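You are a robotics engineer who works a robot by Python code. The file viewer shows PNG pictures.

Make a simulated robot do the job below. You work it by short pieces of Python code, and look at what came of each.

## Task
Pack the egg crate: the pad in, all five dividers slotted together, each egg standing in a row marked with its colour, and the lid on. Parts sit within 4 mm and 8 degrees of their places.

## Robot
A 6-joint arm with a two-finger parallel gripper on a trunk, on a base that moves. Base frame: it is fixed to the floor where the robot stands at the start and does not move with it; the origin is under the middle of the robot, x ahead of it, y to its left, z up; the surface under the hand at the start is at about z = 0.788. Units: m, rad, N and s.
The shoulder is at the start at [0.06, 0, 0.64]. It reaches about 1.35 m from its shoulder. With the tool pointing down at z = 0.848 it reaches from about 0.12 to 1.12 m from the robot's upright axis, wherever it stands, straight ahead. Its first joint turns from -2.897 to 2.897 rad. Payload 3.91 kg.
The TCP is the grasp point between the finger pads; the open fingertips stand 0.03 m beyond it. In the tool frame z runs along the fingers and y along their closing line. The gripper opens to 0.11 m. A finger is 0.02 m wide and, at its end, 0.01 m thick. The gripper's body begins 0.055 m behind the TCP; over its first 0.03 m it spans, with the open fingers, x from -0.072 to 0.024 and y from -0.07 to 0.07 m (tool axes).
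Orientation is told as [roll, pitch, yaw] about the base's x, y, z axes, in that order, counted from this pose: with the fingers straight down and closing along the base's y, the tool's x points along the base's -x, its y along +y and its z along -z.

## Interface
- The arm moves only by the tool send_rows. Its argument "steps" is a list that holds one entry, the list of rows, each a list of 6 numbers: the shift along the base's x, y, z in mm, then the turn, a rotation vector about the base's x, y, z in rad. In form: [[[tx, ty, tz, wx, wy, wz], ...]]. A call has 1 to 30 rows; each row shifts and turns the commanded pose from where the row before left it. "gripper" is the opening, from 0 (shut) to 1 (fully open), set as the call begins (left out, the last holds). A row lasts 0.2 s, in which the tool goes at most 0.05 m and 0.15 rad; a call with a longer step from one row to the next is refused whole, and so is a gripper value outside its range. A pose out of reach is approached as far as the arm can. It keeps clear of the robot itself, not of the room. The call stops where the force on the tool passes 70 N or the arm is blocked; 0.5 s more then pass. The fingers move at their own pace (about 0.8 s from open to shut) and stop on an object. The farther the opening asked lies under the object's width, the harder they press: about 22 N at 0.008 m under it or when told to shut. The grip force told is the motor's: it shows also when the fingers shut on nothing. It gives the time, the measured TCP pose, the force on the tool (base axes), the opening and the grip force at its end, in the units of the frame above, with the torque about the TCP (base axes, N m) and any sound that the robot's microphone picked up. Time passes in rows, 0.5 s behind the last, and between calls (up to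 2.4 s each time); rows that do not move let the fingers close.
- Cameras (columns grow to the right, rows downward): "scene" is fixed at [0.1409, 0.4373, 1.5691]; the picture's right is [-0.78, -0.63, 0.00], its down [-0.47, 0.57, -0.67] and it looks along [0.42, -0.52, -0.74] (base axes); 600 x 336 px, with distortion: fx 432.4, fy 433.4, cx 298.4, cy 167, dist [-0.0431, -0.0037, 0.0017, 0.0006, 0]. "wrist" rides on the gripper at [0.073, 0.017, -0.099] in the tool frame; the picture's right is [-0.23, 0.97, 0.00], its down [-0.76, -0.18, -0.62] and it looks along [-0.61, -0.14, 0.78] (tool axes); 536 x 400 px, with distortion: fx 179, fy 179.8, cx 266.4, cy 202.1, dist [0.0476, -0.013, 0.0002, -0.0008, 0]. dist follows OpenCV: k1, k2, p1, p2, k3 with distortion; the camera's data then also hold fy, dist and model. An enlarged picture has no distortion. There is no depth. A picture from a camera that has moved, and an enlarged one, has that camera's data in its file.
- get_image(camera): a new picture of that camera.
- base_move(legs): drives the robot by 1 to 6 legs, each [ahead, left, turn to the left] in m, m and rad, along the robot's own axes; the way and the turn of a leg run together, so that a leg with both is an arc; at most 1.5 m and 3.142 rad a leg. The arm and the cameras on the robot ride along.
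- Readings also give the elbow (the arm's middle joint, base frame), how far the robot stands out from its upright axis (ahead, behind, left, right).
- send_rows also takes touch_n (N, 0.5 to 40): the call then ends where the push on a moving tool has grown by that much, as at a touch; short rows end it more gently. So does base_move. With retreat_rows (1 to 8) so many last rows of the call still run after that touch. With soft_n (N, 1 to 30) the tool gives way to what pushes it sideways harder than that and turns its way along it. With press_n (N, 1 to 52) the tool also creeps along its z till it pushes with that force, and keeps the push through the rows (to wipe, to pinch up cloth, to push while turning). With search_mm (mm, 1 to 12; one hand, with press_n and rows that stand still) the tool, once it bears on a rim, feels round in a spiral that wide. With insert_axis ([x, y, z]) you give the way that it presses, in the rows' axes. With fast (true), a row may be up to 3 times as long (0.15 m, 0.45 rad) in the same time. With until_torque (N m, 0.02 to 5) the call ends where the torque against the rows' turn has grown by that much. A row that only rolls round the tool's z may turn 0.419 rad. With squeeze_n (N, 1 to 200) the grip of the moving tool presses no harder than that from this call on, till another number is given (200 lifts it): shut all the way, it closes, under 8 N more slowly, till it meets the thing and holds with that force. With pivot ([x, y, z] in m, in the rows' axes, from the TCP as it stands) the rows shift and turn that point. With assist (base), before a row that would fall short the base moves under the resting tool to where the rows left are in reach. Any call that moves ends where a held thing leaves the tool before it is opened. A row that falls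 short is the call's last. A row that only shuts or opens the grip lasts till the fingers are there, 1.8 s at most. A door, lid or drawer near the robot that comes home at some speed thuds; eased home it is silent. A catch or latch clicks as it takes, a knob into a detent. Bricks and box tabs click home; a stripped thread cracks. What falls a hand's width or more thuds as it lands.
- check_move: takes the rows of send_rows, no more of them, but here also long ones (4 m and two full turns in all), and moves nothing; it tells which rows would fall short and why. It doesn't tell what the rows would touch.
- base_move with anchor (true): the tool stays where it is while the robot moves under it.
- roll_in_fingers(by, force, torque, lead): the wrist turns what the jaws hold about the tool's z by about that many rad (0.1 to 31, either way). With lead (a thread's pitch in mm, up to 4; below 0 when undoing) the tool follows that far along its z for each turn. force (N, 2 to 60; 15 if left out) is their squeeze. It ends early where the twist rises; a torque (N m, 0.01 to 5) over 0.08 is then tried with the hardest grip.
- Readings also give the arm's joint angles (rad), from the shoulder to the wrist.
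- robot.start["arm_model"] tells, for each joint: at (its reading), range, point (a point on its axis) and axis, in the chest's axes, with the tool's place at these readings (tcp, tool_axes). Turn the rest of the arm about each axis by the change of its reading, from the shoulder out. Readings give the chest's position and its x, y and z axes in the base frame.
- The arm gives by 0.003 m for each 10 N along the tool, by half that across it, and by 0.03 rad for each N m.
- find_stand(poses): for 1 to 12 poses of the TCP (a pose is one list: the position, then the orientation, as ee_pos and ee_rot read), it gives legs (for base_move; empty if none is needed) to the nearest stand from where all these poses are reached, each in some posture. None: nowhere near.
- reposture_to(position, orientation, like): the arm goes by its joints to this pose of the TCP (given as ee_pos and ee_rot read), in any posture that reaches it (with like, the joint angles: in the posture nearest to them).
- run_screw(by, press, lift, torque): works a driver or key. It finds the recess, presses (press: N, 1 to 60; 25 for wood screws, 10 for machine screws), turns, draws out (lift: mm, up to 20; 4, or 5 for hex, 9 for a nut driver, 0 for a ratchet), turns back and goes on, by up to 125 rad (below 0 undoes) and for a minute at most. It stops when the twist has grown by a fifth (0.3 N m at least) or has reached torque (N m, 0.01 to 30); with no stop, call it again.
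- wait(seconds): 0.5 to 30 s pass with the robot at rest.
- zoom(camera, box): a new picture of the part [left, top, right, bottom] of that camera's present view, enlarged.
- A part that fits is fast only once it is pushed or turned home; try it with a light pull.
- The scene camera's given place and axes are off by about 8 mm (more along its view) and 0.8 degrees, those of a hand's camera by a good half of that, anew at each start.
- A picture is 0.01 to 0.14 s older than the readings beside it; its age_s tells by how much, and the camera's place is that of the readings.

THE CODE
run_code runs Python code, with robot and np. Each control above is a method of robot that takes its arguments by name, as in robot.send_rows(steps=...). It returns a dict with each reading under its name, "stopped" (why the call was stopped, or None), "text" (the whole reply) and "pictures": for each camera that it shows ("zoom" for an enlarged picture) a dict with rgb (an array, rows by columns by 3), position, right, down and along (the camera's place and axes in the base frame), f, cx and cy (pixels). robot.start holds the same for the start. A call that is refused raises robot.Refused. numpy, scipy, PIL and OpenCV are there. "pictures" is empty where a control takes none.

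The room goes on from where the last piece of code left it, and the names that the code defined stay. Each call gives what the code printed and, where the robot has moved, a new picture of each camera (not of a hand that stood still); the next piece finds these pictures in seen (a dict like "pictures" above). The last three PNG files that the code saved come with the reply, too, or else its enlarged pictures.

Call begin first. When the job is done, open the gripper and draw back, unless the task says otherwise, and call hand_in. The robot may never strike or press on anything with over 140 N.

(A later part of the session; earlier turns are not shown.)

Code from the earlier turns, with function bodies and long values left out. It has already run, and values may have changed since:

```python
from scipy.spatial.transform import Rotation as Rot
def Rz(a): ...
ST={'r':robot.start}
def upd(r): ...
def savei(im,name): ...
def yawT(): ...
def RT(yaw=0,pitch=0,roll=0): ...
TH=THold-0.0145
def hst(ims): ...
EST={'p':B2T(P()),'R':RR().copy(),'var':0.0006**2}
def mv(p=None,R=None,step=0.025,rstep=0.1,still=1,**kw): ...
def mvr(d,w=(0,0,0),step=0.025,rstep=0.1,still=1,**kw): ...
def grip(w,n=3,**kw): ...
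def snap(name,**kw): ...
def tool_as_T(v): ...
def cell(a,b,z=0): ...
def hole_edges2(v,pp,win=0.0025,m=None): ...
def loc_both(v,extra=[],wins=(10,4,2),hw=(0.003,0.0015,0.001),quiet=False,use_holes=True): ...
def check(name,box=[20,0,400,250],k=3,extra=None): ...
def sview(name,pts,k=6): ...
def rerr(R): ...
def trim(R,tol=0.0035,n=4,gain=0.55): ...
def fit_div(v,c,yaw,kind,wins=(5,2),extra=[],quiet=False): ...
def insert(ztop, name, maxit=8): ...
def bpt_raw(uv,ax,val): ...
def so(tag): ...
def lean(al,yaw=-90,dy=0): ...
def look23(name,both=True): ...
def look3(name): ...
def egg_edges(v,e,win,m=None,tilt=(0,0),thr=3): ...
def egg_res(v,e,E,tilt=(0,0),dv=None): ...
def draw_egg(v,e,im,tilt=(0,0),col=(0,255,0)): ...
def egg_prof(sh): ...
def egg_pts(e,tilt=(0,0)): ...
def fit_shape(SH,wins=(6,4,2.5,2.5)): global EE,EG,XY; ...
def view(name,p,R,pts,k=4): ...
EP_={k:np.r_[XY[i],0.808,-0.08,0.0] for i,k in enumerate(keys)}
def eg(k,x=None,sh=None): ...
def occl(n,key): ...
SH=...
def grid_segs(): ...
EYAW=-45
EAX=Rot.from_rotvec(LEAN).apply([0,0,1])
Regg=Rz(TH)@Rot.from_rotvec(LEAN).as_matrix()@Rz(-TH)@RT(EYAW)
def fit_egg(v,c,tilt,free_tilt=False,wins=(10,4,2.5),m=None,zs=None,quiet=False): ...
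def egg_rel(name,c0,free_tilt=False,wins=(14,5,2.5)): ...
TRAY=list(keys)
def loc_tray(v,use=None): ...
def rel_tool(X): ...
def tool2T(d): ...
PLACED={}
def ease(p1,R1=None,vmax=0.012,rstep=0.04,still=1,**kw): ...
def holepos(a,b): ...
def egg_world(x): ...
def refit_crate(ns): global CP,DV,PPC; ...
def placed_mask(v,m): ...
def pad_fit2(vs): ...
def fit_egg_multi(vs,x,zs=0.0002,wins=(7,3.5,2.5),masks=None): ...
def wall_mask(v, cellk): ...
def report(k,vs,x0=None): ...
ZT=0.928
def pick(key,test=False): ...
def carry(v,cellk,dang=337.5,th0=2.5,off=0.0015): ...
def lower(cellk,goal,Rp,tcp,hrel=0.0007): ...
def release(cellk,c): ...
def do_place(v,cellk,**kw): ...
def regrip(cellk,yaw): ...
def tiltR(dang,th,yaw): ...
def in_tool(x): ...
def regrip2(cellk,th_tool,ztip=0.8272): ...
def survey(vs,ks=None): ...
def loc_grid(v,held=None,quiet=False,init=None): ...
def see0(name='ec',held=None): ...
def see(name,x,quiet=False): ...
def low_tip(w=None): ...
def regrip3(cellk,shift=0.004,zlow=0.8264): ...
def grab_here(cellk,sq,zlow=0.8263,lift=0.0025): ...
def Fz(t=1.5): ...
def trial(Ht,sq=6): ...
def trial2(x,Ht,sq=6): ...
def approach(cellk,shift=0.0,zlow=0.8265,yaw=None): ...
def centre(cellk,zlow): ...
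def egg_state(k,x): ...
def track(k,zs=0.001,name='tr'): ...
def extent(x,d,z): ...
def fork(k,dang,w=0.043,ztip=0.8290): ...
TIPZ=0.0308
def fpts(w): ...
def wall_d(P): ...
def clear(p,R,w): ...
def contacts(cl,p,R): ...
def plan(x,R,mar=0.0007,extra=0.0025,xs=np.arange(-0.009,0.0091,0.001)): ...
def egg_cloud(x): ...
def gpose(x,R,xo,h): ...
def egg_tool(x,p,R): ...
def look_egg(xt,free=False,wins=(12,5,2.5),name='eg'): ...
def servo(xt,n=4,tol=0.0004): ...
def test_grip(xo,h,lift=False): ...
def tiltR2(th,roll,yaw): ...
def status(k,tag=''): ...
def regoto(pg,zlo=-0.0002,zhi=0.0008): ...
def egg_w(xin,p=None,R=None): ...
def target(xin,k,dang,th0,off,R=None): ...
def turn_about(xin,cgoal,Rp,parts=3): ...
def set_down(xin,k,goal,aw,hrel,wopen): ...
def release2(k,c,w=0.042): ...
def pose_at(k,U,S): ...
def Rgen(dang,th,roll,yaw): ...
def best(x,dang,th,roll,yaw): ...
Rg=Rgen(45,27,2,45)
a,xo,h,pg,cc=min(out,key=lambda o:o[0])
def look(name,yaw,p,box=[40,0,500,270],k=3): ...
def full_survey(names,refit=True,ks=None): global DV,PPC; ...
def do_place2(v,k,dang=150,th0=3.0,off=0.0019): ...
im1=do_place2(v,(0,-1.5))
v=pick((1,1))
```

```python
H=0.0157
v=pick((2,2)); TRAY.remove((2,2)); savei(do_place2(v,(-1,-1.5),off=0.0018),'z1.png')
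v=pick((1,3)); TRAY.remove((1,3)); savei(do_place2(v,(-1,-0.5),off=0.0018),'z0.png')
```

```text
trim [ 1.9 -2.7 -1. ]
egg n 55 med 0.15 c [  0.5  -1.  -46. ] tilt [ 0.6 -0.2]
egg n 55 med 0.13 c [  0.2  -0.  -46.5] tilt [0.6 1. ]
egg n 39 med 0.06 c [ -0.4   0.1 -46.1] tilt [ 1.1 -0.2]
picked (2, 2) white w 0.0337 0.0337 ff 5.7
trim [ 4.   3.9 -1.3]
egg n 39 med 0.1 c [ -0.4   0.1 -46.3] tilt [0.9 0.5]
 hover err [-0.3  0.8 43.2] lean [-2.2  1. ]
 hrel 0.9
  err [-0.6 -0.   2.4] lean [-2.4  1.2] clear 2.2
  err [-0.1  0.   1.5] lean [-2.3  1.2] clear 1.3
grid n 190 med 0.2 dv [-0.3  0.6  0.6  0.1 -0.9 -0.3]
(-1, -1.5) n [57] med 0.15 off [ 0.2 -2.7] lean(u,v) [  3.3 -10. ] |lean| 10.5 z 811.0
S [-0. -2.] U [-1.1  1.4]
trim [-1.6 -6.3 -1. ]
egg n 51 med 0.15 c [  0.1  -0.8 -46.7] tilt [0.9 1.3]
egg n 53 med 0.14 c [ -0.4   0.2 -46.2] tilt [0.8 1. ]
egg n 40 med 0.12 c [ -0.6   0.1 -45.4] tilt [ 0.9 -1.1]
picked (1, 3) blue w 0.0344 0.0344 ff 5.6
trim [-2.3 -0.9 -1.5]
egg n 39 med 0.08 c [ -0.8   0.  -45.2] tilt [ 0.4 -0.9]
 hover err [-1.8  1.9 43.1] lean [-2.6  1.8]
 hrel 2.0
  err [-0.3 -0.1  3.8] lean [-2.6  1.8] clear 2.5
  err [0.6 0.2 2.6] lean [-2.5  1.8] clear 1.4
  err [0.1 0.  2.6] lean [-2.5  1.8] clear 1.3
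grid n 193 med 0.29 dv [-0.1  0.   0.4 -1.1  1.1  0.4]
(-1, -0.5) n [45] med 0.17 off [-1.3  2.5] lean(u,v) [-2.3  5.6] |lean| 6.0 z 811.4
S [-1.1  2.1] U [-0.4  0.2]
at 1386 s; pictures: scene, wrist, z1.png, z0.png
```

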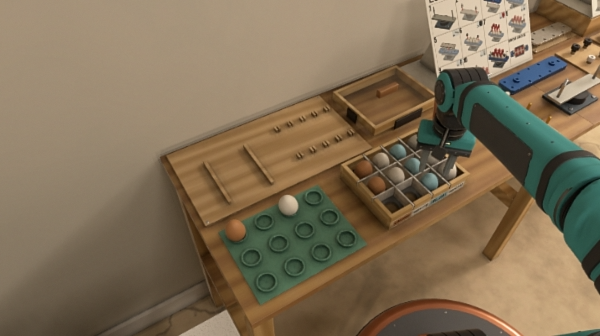

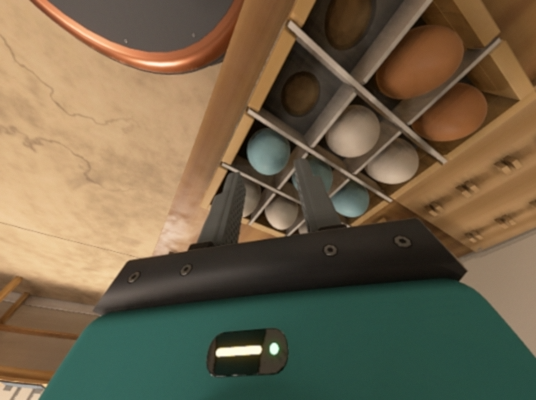

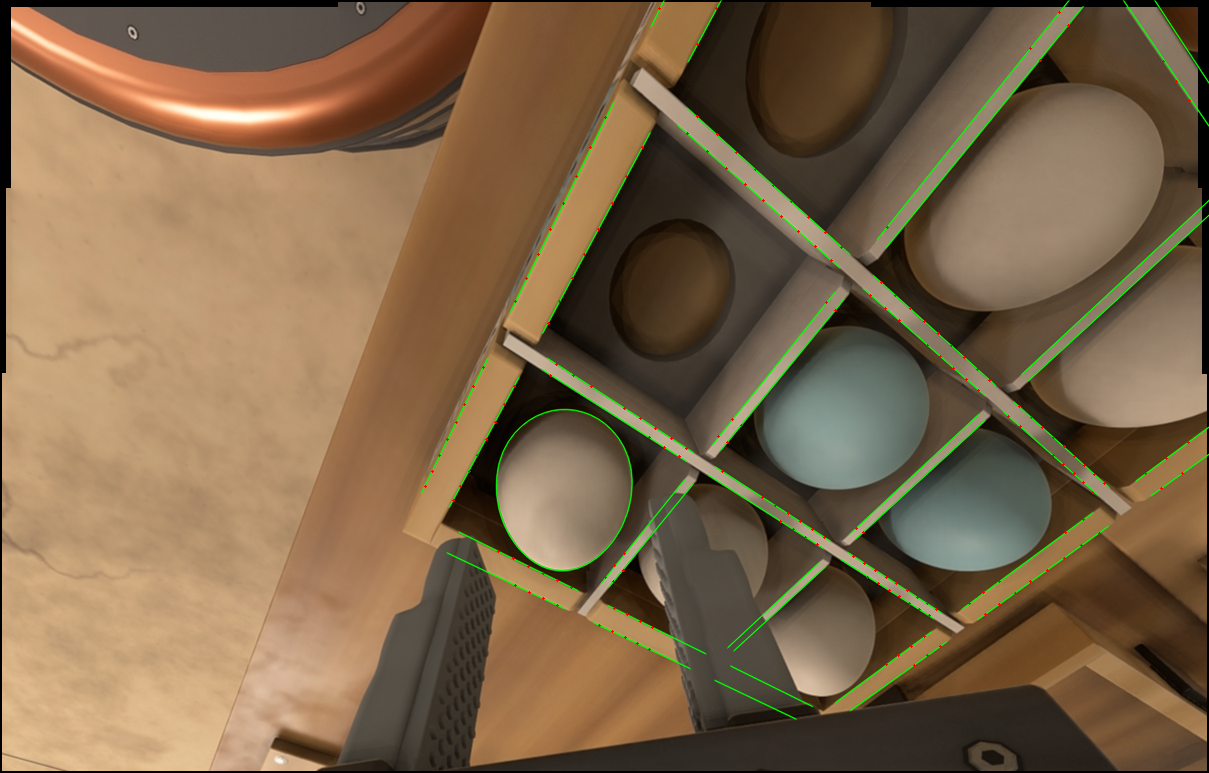

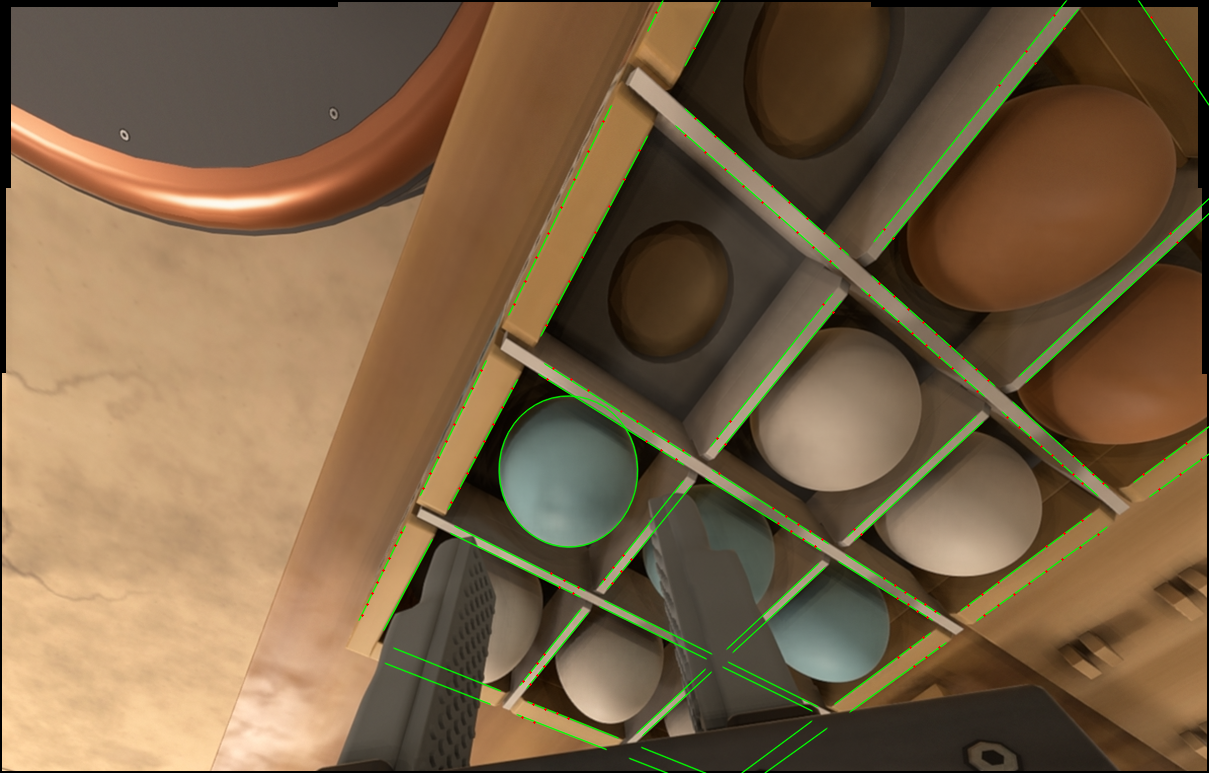

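```python
EAX0,Regg0=EAX.copy(),Regg.copy()
xe=np.array(EP_[(2,1)],float)[:5]; xe[3]=-np.radians(15)
mvr([0,0,0.93-EST['p'][2]]); vs=[]
for i,yaw in enumerate((-45,20,80)):
    mv([xe[0],xe[1],0.905 if i else 0.93],RT(yaw),gripper=0.9); mv([xe[0],xe[1],0.905],None,still=2); upd(robot.wait(seconds=0.7))
    v=snap('t%d'%i,box=[170,60,370,230],k=3.2); vs.append(v)
    x1=fit_egg(v,xe[:3],xe[3:],True,wins=(14,5,2.5)); v['x']=x1
xm=np.mean([v['x'] for v in vs],0); print(xm[:3]*1000,np.degrees(xm[3:]))
savei(hst([draw_egg(v,np.r_[v['x'][:3],SH],v['rgb'].copy(),v['x'][3:]) for v in vs]),'z0.png')
```

```text
egg n 60 med 0.1 c [501.5 174.7 805.9] tilt [-14.8  -0.8]
egg n 60 med 0.14 c [501.3 174.2 804.5] tilt [-14.8   0.8]
egg n 60 med 0.13 c [501.2 175.4 803.8] tilt [-15.3   1.9]
[501.3183 174.7631 804.6991] [-14.9681   0.6208]
at 1401 s; pictures: scene, wrist, z0.png
```

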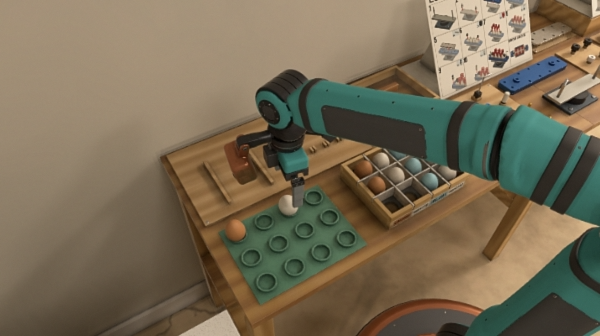

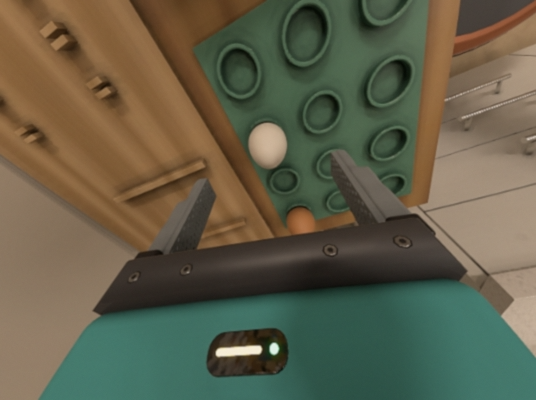

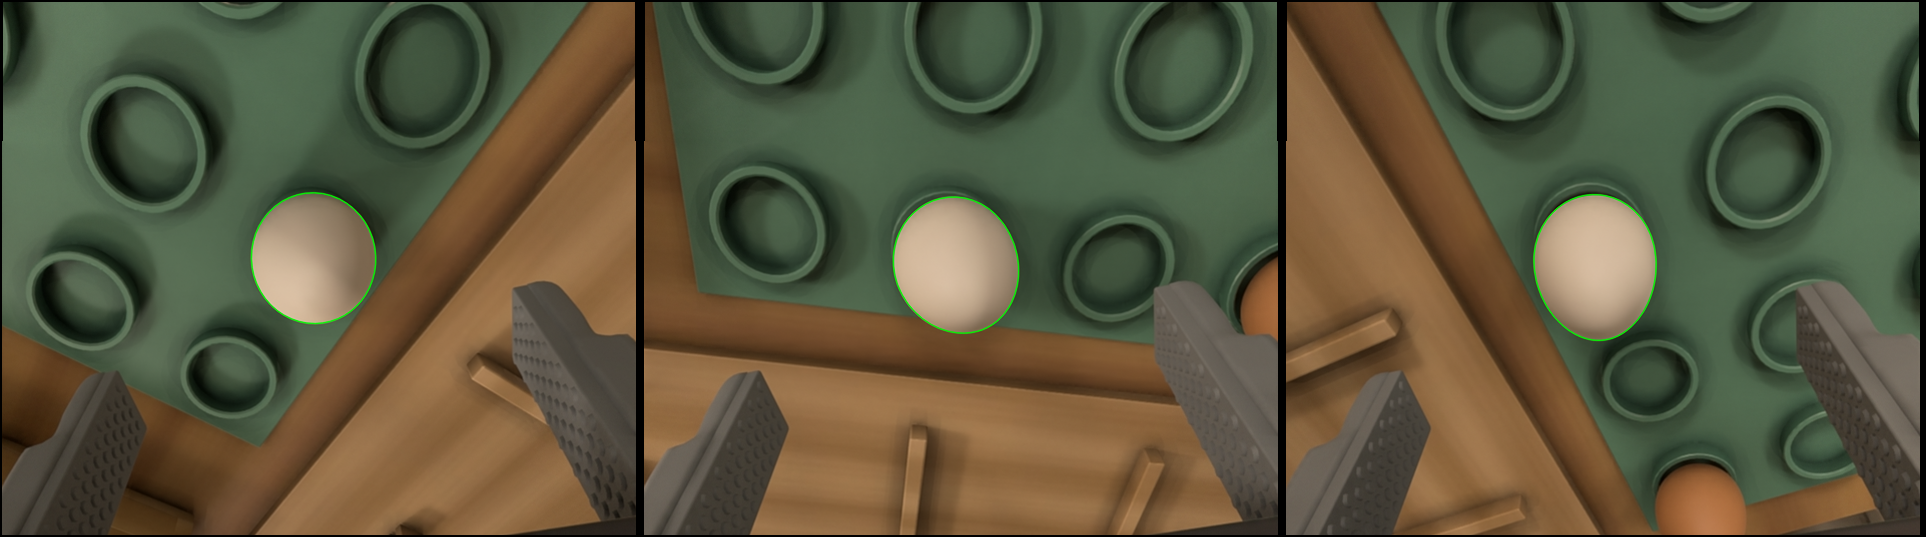

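```python
EP_[(2,1)]=np.r_[xm[:2],0.8053,xm[3:]]
Rm=Rot.from_rotvec([xm[3],xm[4],0]).as_matrix(); EAX=Rm@[0,0,1]; Regg=Rz(TH)@Rm@Rz(-TH)@RT(EYAW); H=0.0153
v=pick((2,1)); TRAY.remove((2,1)); savei(do_place2(v,(-1,0.5),th0=3.5,off=0.0019),'z1.png')
EAX,Regg=EAX0.copy(),Regg0.copy(); H=0.0157
```

```text
trim [-3.9 -1.8 -1.4]
egg n 54 med 0.18 c [ -1.3   0.8 -46.4] tilt [1.1 2. ]
egg n 55 med 0.17 c [ -0.1   0.6 -45.5] tilt [1.2 2. ]
egg n 39 med 0.14 c [ -0.6   0.4 -45.1] tilt [1.1 1. ]
picked (2, 1) white w 0.0345 0.0345 ff 5.3
trim [ 6.4  2.1 -4.7]
egg n 39 med 0.08 c [ -0.6   0.3 -45.6] tilt [1.1 2.2]
 hover err [-0.  -0.4 42.9] lean [-2.8  0.8]
 hrel 2.0
  err [-0.2 -0.3  3.8] lean [-2.8  2.1] clear 2.6
  err [-0.2  0.4  2.7] lean [-2.9  2.1] clear 1.5
  err [-0.1 -0.1  1.8] lean [-2.9  2.1] clear 0.6
grid n 166 med 0.22 dv [-0.3  1.4  0.4 -0.6 -1.6 -1.2]
(-1, 0.5) n [47] med 0.15 off [-2.2  1.7] lean(u,v) [-3.4  2.7] |lean| 4.4 z 811.2
S [-2.   1.5] U [-0.9  0.6]
at 1437 s; pictures: scene, wrist, z1.png
```

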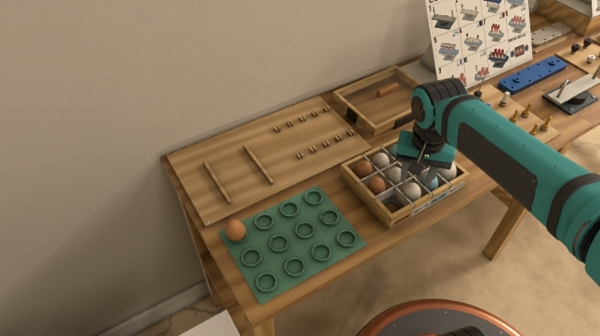

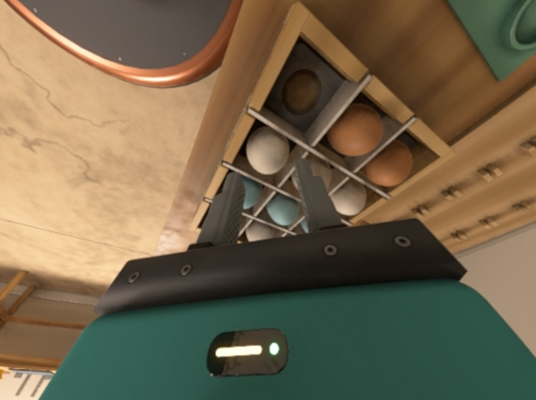

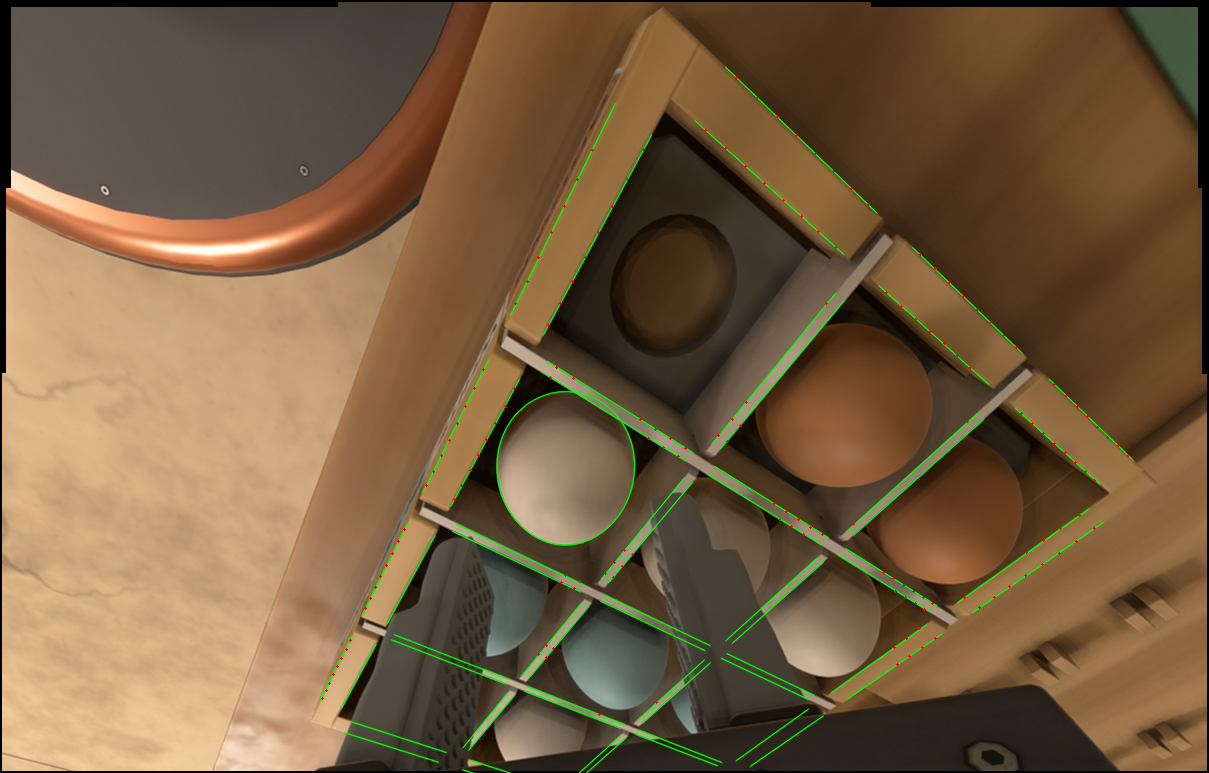

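```python
assert TRAY==[(2,3)] and (-1,0.5) in PLACED
v=pick((2,3)); TRAY.remove((2,3)); v['x'][3:]*=0.4
savei(do_place2(v,(-1,1.5),th0=3.3,off=0.0019),'z0.png')
```

```text
trim [-2.3 -5.6 -2.1]
egg n 54 med 0.22 c [ -0.8   0.7 -46.7] tilt [1.1 0.8]
egg n 54 med 0.17 c [ -0.1   0.2 -46.4] tilt [1.1 1. ]
egg n 38 med 0.12 c [ -0.3   0.1 -45.6] tilt [ 2.1 -0.8]
picked (2, 3) brown w 0.0346 0.0346 ff 5.8
trim [ 3.2  0.3 -4.2]
egg n 38 med 0.09 c [ -0.5   0.1 -45. ] tilt [ 0.7 -1. ]
 hover err [-0.1  1.4 43.8] lean [-3.   1.8]
 hrel 2.5
  err [-1.2  0.7  3.8] lean [-3.1  1.7] clear 2.0
  err [0.2 0.4 2.6] lean [-3.   1.8] clear 0.8
  err [0.2 0.4 2.6] lean [-3.1  1.8] clear 0.8
  err [0.2 0.4 2.5] lean [-3.1  1.8] clear 0.8
  err [0.2 0.4 2.6] lean [-3.1  1.8] clear 0.8
  err [ 0.3 -0.2  2.5] lean [-3.1  1.8] clear 0.8
grid n 98 med 0.27 dv [ 0.3  0.4 -0.1 -0.1  0.  -0.8]
(-1, 1.5) n [43] med 0.13 off [-0.5  3.1] lean(u,v) [-1.2  8.7] |lean| 8.8 z 811.4
S [-0.5  2.5] U [-0.  -0.5]
at 1474 s; pictures: scene, wrist, z0.png
```

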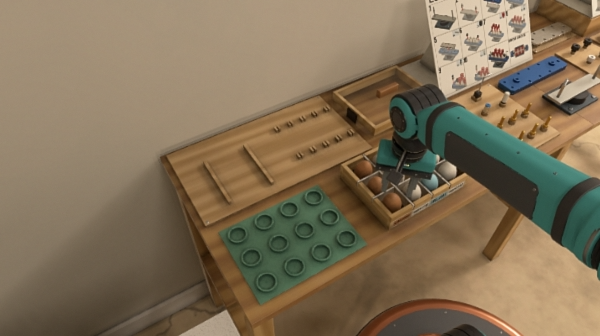

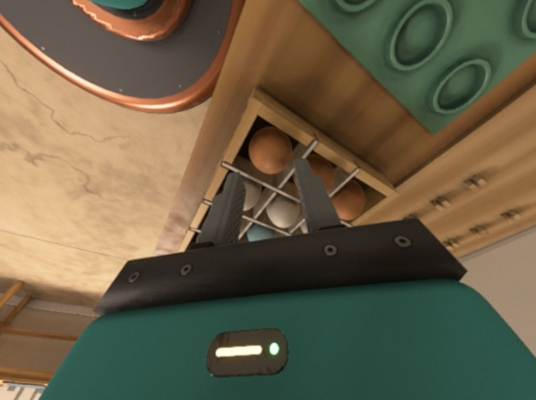

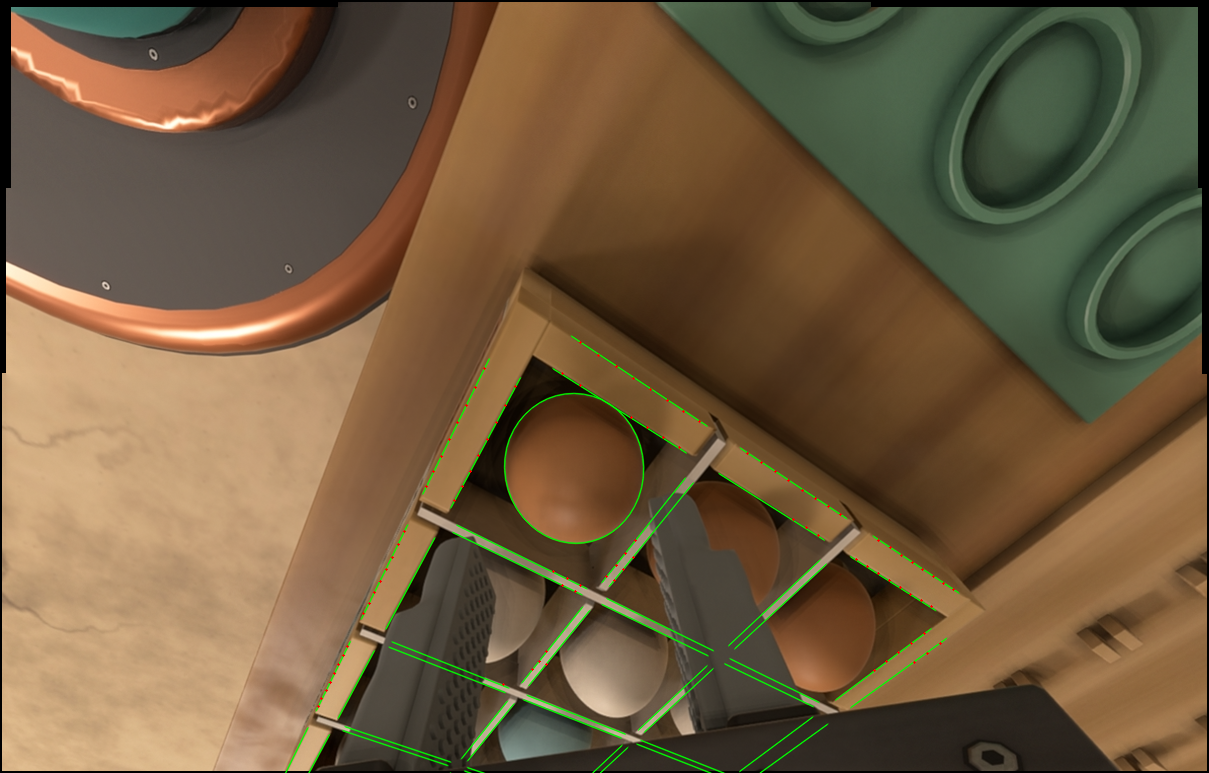

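```python
SV=[(-45,0.42,-0.17),(-90,0.435,-0.19),(-135,0.45,-0.16),(-158,0.38,-0.11),(-45,0.46,-0.10),(0,0.48,-0.12),(45,0.42,-0.05),(100,0.45,-0.05)]
def tour(tag,SV=SV):
    names=[]
    if EST['p'][2]<0.91: mvr([0,0,0.912-EST['p'][2]],step=0.01)
    for i,(yaw,u,v_) in enumerate(SV):
        if abs(yaw-yawT())>140: mv(None,RT((yaw+yawT())/2))
        look(tag+str(i),yaw,[u,v_,0.912]); names.append(tag+str(i))
    return names
names=tour('p')
savei(full_survey(names,refit=False,ks=sorted(PLACED)),'z0.png')
```

```text
grid n 286 med 0.21 dv [-0.5  0.8 -0.1  0.4 -1.   1.9]
grid n 269 med 0.2 dv [-0.5  0.6  0.2 -1.  -0.8  1.6]
grid n 347 med 0.25 dv [-0.7  0.   0.  -0.  -1.7  0.6]
grid n 330 med 0.23 dv [ 0.2  0.1  0.9 -0.  -2.3  0.3]
grid n 316 med 0.27 dv [-0.3  0.4 -0.9 -1.9  0.5  2. ]
grid n 312 med 0.23 dv [-0.   0.2  0.8 -0.4  0.2  0.4]
grid n 311 med 0.23 dv [-0.8  1.7  0.1 -0.2  0.6 -0.7]
grid n 277 med 0.2 dv [-0.5 -0.5 -1.1 -0.  -0.5 -0.9]
(-1, -1.5) [59, 51, 41, 21, 29, 58, 16, 0] 0.2 z 810.7 lean [  3.8 -10.4] 11.0 S [-0. -2.] U [-1.3  1.5] from cell [ 1.6 -3.6]
(-1, -0.5) [60, 53, 26, 53, 47, 36, 58, 38] 0.24 z 811.1 lean [-0.7  4.9] 5.0 S [-1.3  2. ] U [-1.   0.3] from cell [0.1 1.5]
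(-1, 0.5) [35, 35, 40, 56, 60, 27, 60, 60] 0.21 z 811.2 lean [-1.5  2.5] 2.9 S [-2.2  1.4] U [-1.6  0.5] from cell [-0.9  0.7]
(-1, 1.5) [0, 0, 36, 50, 28, 19, 60, 18] 0.24 z 811.0 lean [0.5 8.3] 8.3 S [-0.5  2.2] U [-0.7 -0.6] from cell [0.9 1.9]
(0, -1.5) [42, 51, 47, 51, 14, 50, 40, 0] 0.11 z 811.1 lean [-2.9 -0.4] 2.9 S [-2.2  1. ] U [-1.2  1.1] from cell [-1.   0.1]
(0, -0.5) [60, 60, 52, 60, 45, 60, 49, 49] 0.22 z 811.2 lean [-0.7  5.8] 5.9 S [-1.1  2. ] U [-0.9 -0. ] from cell [0.3 1.5]
(0, 0.5) [57, 29, 54, 60, 60, 60, 51, 60] 0.23 z 811.1 lean [-2.1  3.2] 3.8 S [-1.8  1.7] U [-1.1  0.6] from cell [-0.5  1. ]
(0, 1.5) [22, 0, 45, 60, 60, 60, 51, 49] 0.23 z 810.8 lean [1.9 7.7] 7.9 S [-0.8  2.2] U [-1.4 -0.5] from cell [0.8 1.8]
(1, -1.5) [42, 52, 54, 31, 37, 29, 38, 0] 0.14 z 811.2 lean [-3.5 -5.7] 6.7 S [-0.6 -2.1] U [ 0.6 -0.1] from cell [ 0.6 -3.3]
(1, -0.5) [20, 60, 60, 28, 39, 49, 39, 60] 0.25 z 811.3 lean [-3.8  6.5] 7.5 S [-1.2  2.3] U [0.1 0.1] from cell [-0.   1.9]
(1, 0.5) [46, 21, 60, 24, 52, 49, 23, 60] 0.23 z 811.1 lean [-3.1  2.2] 3.8 S [-2.   1.4] U [-0.9  0.7] from cell [-0.8  0.7]
(1, 1.5) [35, 0, 16, 16, 51, 24, 32, 43] 0.22 z 811.0 lean [-4.8 -4.3] 6.4 S [-0.9 -2. ] U [ 0.7 -0.5] from cell [ 0.2 -3.1]
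at 1500 s; pictures: scene, wrist, z0.png
```

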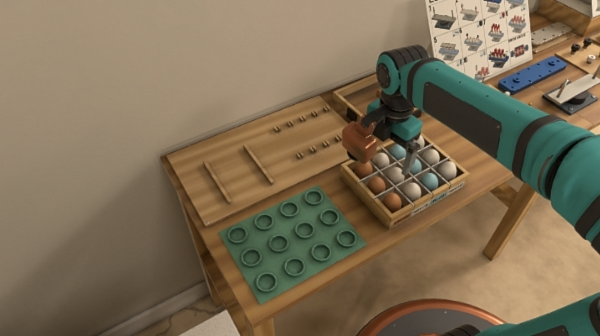

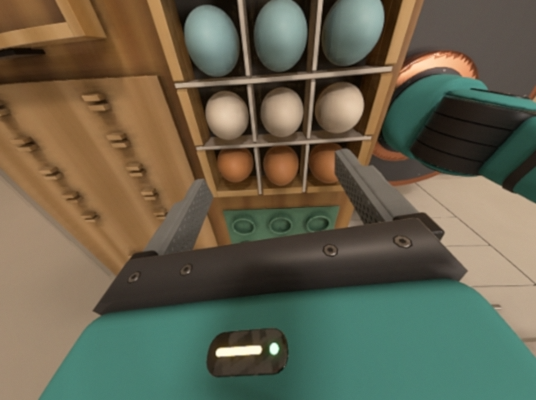

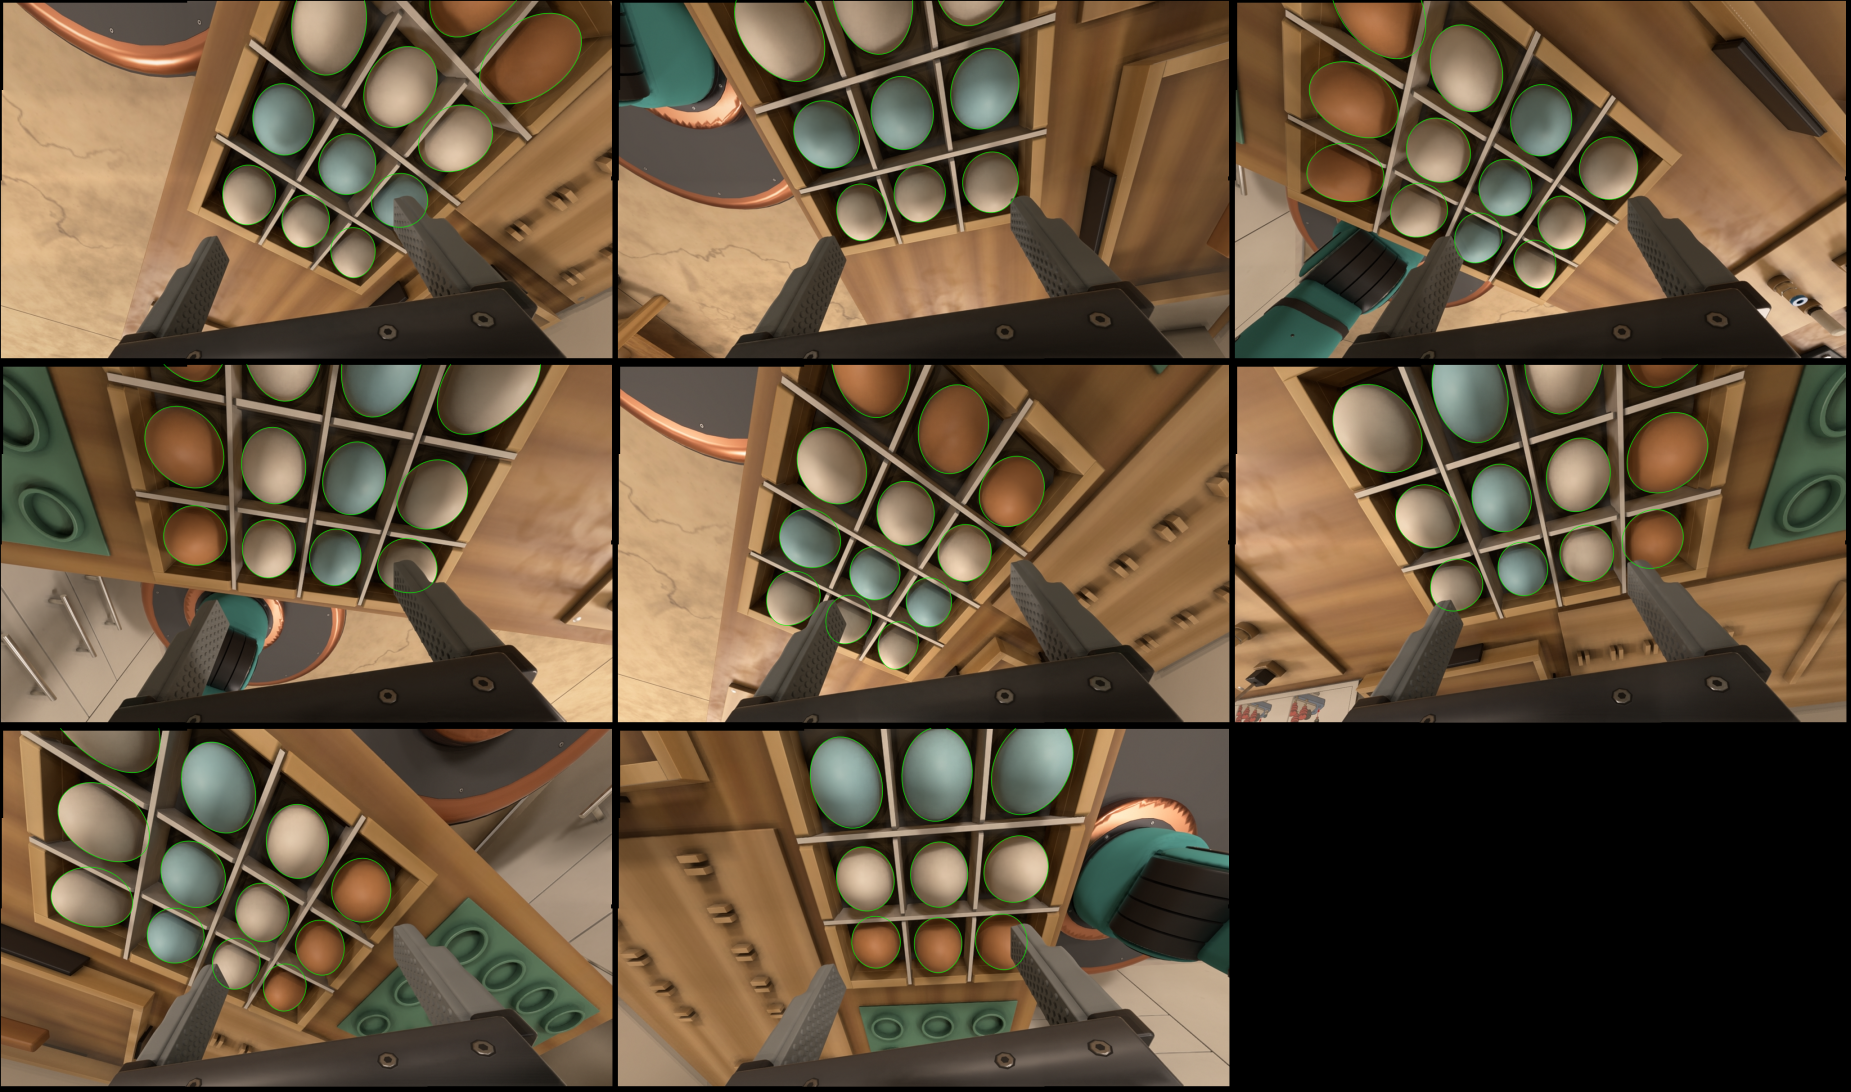

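```python
def nb_clear(k,p,R,w):
    P=[]
    for s in (-1,1):
        for z in np.arange(0,0.03,0.002):
            t=0.01 if z<0.012 else 0.016
            P+=[[a,s*(w/2+o),TIPZ-z] for a in np.linspace(-0.01,0.01,5) for o in (0,t/2,t)]
    P=p+np.array(P)@(Rz(-TH)@R).T; d=1
    for kk,x in PLACED.items():
        if kk==k or np.linalg.norm(x[:2]-p[:2])>0.11: continue
        Q=egg_pts(np.r_[x[:3],SH],x[3:]); Q=Q[Q[:,2]>0.815][::2]; d=min(d,np.sqrt(((P[:,None]-Q[None])**2).sum(-1).min()))
    return d
def options(k,yaws=(-135,-45,45),ths=(15,22),rolls=(-3,0,3)):
    x=PLACED[k]; res=[]
    for yaw in yaws:
        b=[]
        for th in ths:
            for roll in rolls:
                R=Rgen(yaw,th,roll,yaw); out=plan(x,R,xs=np.arange(0.004,0.0131,0.001),extra=0.0015); a,xo,h,p,c=min(out,key=lambda o:o[0]); b.append((a,yaw,th,roll,xo,h,p,c))
        for th in ths:
            a,yaw,th,roll,xo,h,p,c=o=min([q for q in b if q[2]==th],key=lambda q:q[0]); res.append(o)
            print(k,'yaw',yaw,'th',th,'roll',roll,c['ang'].round(1),'xo',round(xo*1000),'h',round(h*1000,1),'w',round(c['w']*1000,1),'nb',round(nb_clear(k,p,Rgen(yaw,th,roll,yaw),0.041)*1000,1))
    return res
OPT={k:options(k) for k in [(-1,-1.5),(-1,1.5),(0,1.5)]}
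savei(v['im'],'z0.png')
```

```text
(-1, -1.5) yaw -135 th 15 roll 3 [17.8 25.2] xo 10 h 15.8 w 36.8 nb 4.5
(-1, -1.5) yaw -135 th 22 roll -3 [11.3 24.3] xo 11 h 12.2 w 39.3 nb 6.1
(-1, -1.5) yaw -45 th 15 roll 0 [20.5 15.1] xo 10 h 13.0 w 38.7 nb 12.2
(-1, -1.5) yaw -45 th 22 roll 0 [18.9 14.3] xo 11 h 11.4 w 39.4 nb 12.1
(-1, -1.5) yaw 45 th 15 roll 3 [26.2 13.5] xo 7 h 15.0 w 38.4 nb 18.8
(-1, -1.5) yaw 45 th 22 roll 3 [24.6 12.2] xo 7 h 14.2 w 39.1 nb 17.6
(-1, 1.5) yaw -135 th 15 roll 0 [22.7 17.4] xo 7 h 15.0 w 37.8 nb 6.8
(-1, 1.5) yaw -135 th 22 roll 0 [21.6 15.6] xo 8 h 14.2 w 38.3 nb 7.4
(-1, 1.5) yaw -45 th 15 roll 0 [17.2 23. ] xo 6 h 15.0 w 37.9 nb 17.2
(-1, 1.5) yaw -45 th 22 roll 0 [15.4 21.7] xo 7 h 14.2 w 38.6 nb 16.4
(-1, 1.5) yaw 45 th 15 roll 0 [14.3 20.4] xo 8 h 13.0 w 38.9 nb 8.4
(-1, 1.5) yaw 45 th 22 roll 0 [12.8 18.8] xo 9 h 11.8 w 39.6 nb 8.5
(0, 1.5) yaw -135 th 15 roll 0 [22.  17.7] xo 8 h 15.0 w 37.7 nb 2.9
(0, 1.5) yaw -135 th 22 roll 0 [21.1 17. ] xo 7 h 14.6 w 38.3 nb 4.9
(0, 1.5) yaw -45 th 15 roll 0 [16.4 23.6] xo 7 h 15.0 w 37.8 nb 6.7
(0, 1.5) yaw -45 th 22 roll 0 [15. 22.] xo 7 h 14.2 w 38.5 nb 7.8
(0, 1.5) yaw 45 th 15 roll 0 [16.  20.1] xo 7 h 13.4 w 38.6 nb 7.7
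(0, 1.5) yaw 45 th 22 roll 0 [14.1 18.3] xo 8 h 12.2 w 39.4 nb 7.5
at 1500 s; pictures: z0.png
```

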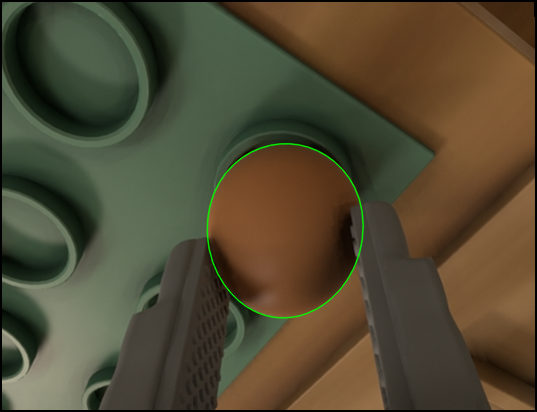

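```python
def reseat_grip(k,yaw,th):
    global pg,Rg
    a,yaw,th,roll,xo,h,pg,cc=[o for o in OPT[k] if o[1]==yaw and o[2]==th][0]; Rg=Rgen(yaw,th,roll,yaw)
    if EST['p'][2]<0.91: mvr([0,0,0.915-EST['p'][2]],step=0.01)
    if abs(yaw-yawT())>120: mv(None,RT((yaw+yawT())/2))
    mv(pg+[0,0,0.06],RT(yaw),gripper=0.034/0.11); mv(None,Rg,gripper=(cc['w']+0.0012)/0.11); trim(Rg,tol=0.005,n=3); see0()
    mv(pg+[0,0,0.026],None,step=0.008,still=2); g,v=status(k)
    r=mvr(pg+[0,0,0.008]-EST['p'],step=0.003,touch_n=1.5,still=2); g,v=status(k); assert not r['stopped']
    assert np.abs(v['x'][:2]-egg_tool(PLACED[k],EST['p'],EST['R'])[:2]).max()<0.001
    r=mvr((pg-EST['p'])*[0.8,0.8,0]+[0,0,-0.005],step=0.001,still=2,touch_n=1.5)
    g,v=regoto(pg,zlo=-0.0002,zhi=0.0007); print('free',Fz(1.5))
    return reseat_close(k)
def reseat_close(k):
    xt=egg_tool(PLACED[k],EST['p'],EST['R']); v=look_egg(xt,True,wins=(9,3)); ims=[v['im']]; print('  model',(xt[:3]*1000).round(1),np.degrees(xt[3:]).round(1))
    grip(0.0,n=8,squeeze_n=7); w0=ST['r']['grip_width']; print('closed',w0,Fz(1.5),ST['r']['finger_force'])
    v=look_egg(xt,True,wins=(9,3)); ims.append(v['im'])
    S,U,lv=egg_state(k,PLACED[k]); d=-S/np.linalg.norm(S)
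    mvr(np.r_[d*0.0007,0.0008],step=0.0005,still=1); print(ST['r']['grip_width'],Fz(1.5))
    if ST['r']['grip_width']>w0-0.0011:
        mvr(np.r_[d*0.0002,0.002],step=0.0005,still=1); print(ST['r']['grip_width'],Fz(1.5))
    v=look_egg(xt,True,wins=(9,3)); ims.append(v['im']); g=see0(held=v['x'][:3]); c,a=egg_w(v['x']); print('egg',(c*1000).round(1),np.degrees(a[:2]).round(1))
    return v,hst(ims)
k=(0,1.5); v,im=reseat_grip(k,45,22); savei(im,'z0.png')
```

```text
trim [ 1.3  1.3 -1.5]
egg n 49 med 0.26 c [ 22.2  -0.5 -67.1] tilt [ -4.2 -15.2]
 p-pg [-0.6 -0.6 26.5] clear 22.7 pred [ 21.9  -0.5 -66.8] w 0.0415 sc 243 rerr [ 1.  0. -1.]
egg n 39 med 0.18 c [ 14.   -1.1 -50.6] tilt [ -4.2 -15.2]
 p-pg [-0.1  0.8  8.3] clear 4.4 pred [ 13.8  -1.1 -50.4] w 0.0415 sc 205 rerr [ 1.  0. -1.]
egg n 41 med 0.19 c [ 11.2  -0.5 -42.3] tilt [ -4.3 -15.2]
 p-pg [-0.   0.1 -0.6] clear 0.1 pred [ 10.9  -0.6 -42. ] w 0.0415 sc 189 rerr [ 1.  0. -1.]
free [-0.16 -0.2  -0.31]
egg n 43 med 0.15 c [ 11.6  -0.7 -43.3] tilt [ -5.9 -13.1]
  model [ 10.9  -0.6 -42. ] [ -4.2 -15.2]
closed 0.0369 [-0.14 -0.    0.05] 6.0
egg n 34 med 0.11 c [ 11.1  -0.4 -44. ] tilt [ -7.5 -12.9]
0.0369 [ 0.01  0.29 -0.06]
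0.0369 [ 0.05 -0.17 -0.48]
egg n 34 med 0.13 c [ 11.5  -0.5 -45. ] tilt [ -8.4 -11.6]
egg [434.5 -25.2 811. ] [ 1.5 13. ]
at 1525 s; pictures: scene, wrist, z0.png
```

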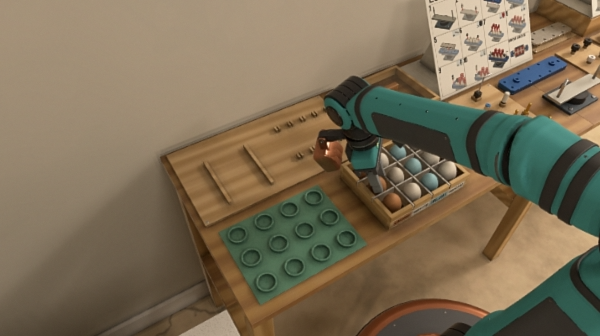

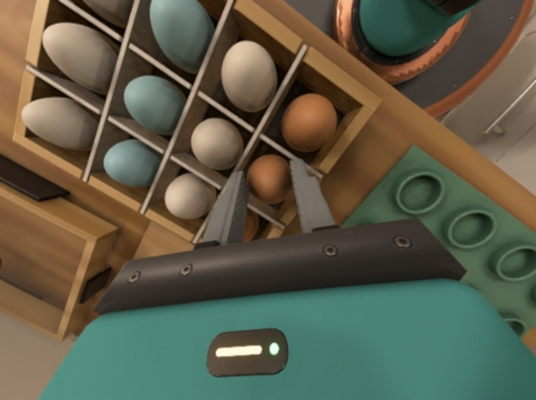

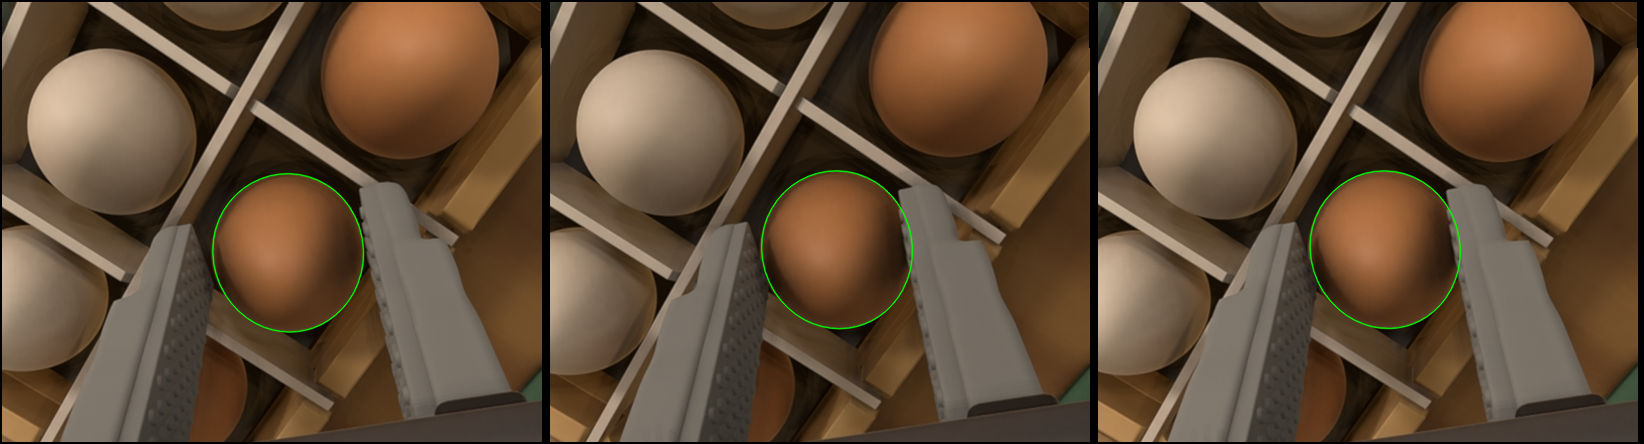

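```python
def reseat_set(k,xin,dang,th0,off,wopen=0.0412):
    PLACED.pop(k,None); g=see0(held=xin[:3]); c,a=egg_w(xin); print('now',(c*1000).round(1),np.degrees(a[:2]).round(1))
    res=[]
    for dy in (0,-4,4,-8,8):
        goal,Rp,tcp=target(xin,k,dang,th0,off,R=Rz(np.radians(dy))@EST['R'])
        dzs=np.arange(0.001,0.008,0.0001); cl=np.array([clear(tcp+[0,0,dz],Rp,wopen) for dz in dzs]); i=np.argmax(cl>0.0006) if (cl>0.0006).any() else -1
        res.append((dzs[i]+abs(dy)*0.00004,dzs[i],dy))
    _,hrel,dy=min(res); print('hrel',hrel,'dy',dy)
    goal,Rp,tcp=target(xin,k,dang,th0,off,R=Rz(np.radians(dy))@EST['R']); print('nb',nb_clear(k,tcp+[0,0,hrel],Rp,wopen))
    ease(EST['p']+[0,0,goal[2]+hrel+0.004-c[2]],vmax=0.0015)
    turn_about(xin,goal+[0,0,hrel+0.004],Rp,parts=2)
    v=look_egg(xin,False,wins=(6,3)); assert np.abs(v['x'][:3]-xin[:3]).max()<0.0015
    c,a=egg_w(xin); mvr((goal-c)*[0.8,0.8,1]+[0,0,hrel+0.0012],step=0.001,still=2)
    c,a=set_down(xin,k,goal,None,hrel,wopen); print(Fz(1),ST['r']['grip_width'])
    return release2(k,c,w=wopen)
v=look_egg(np.r_[0.0105,-0.0005,-0.0422,np.radians([-4.3,-15.5])],False,wins=(6,3)); xin=v['x'].copy()
savei(reseat_set(k,xin,115,4.5,0.0021),'z0.png')
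```

```text
egg n 33 med 0.26 c [ 10.4  -0.2 -42.5] tilt [ -4.3 -15.5]
now [434.2 -25.1 813.7] [1.7 7.5]
hrel 0.001 dy -4
nb 0.006283143639191975
  turn 1 [0.5 0.9 0.4] [-0.3  6. ] 0.0369
  turn 2 [ 0.1 -1.  -0.7] [-1.9  4. ] 0.0369
egg n 31 med 0.1 c [ 10.4  -0.2 -42.4] tilt [ -4.3 -15.5]
  err [0.1 0.2 2.3] lean [-1.9  4.1] clear 0.9
  err [0.1 0.2 2.3] lean [-1.9  4.1] clear 0.9
  err [-0.4 -0.1  1.2] lean [-2.  4.] clear 0.8
  err [ 0.4 -0.1  1.1] lean [-2.  4.] clear 0.7
  err [ 0.4 -0.1  1. ] lean [-1.9  4. ] clear 0.7
  err [ 0.4 -0.1  1. ] lean [-2.  4.] clear 0.7
  err [-0.1 -0.3  0.9] lean [-2.  4.] clear 0.4
[ 0.03  0.01 -0.7 ] 0.0369
grid n 227 med 0.27 dv [ 1.   0.1 -0.4 -1.4  0.6  1.2]
(0, 1.5) n [46] med 0.22 off [0.3 3.1] lean(u,v) [-2.4 10. ] |lean| 10.3 z 811.3
S [0.5 2.4] U [ 1.3 -1. ]
at 1539 s; pictures: scene, wrist, z0.png
```

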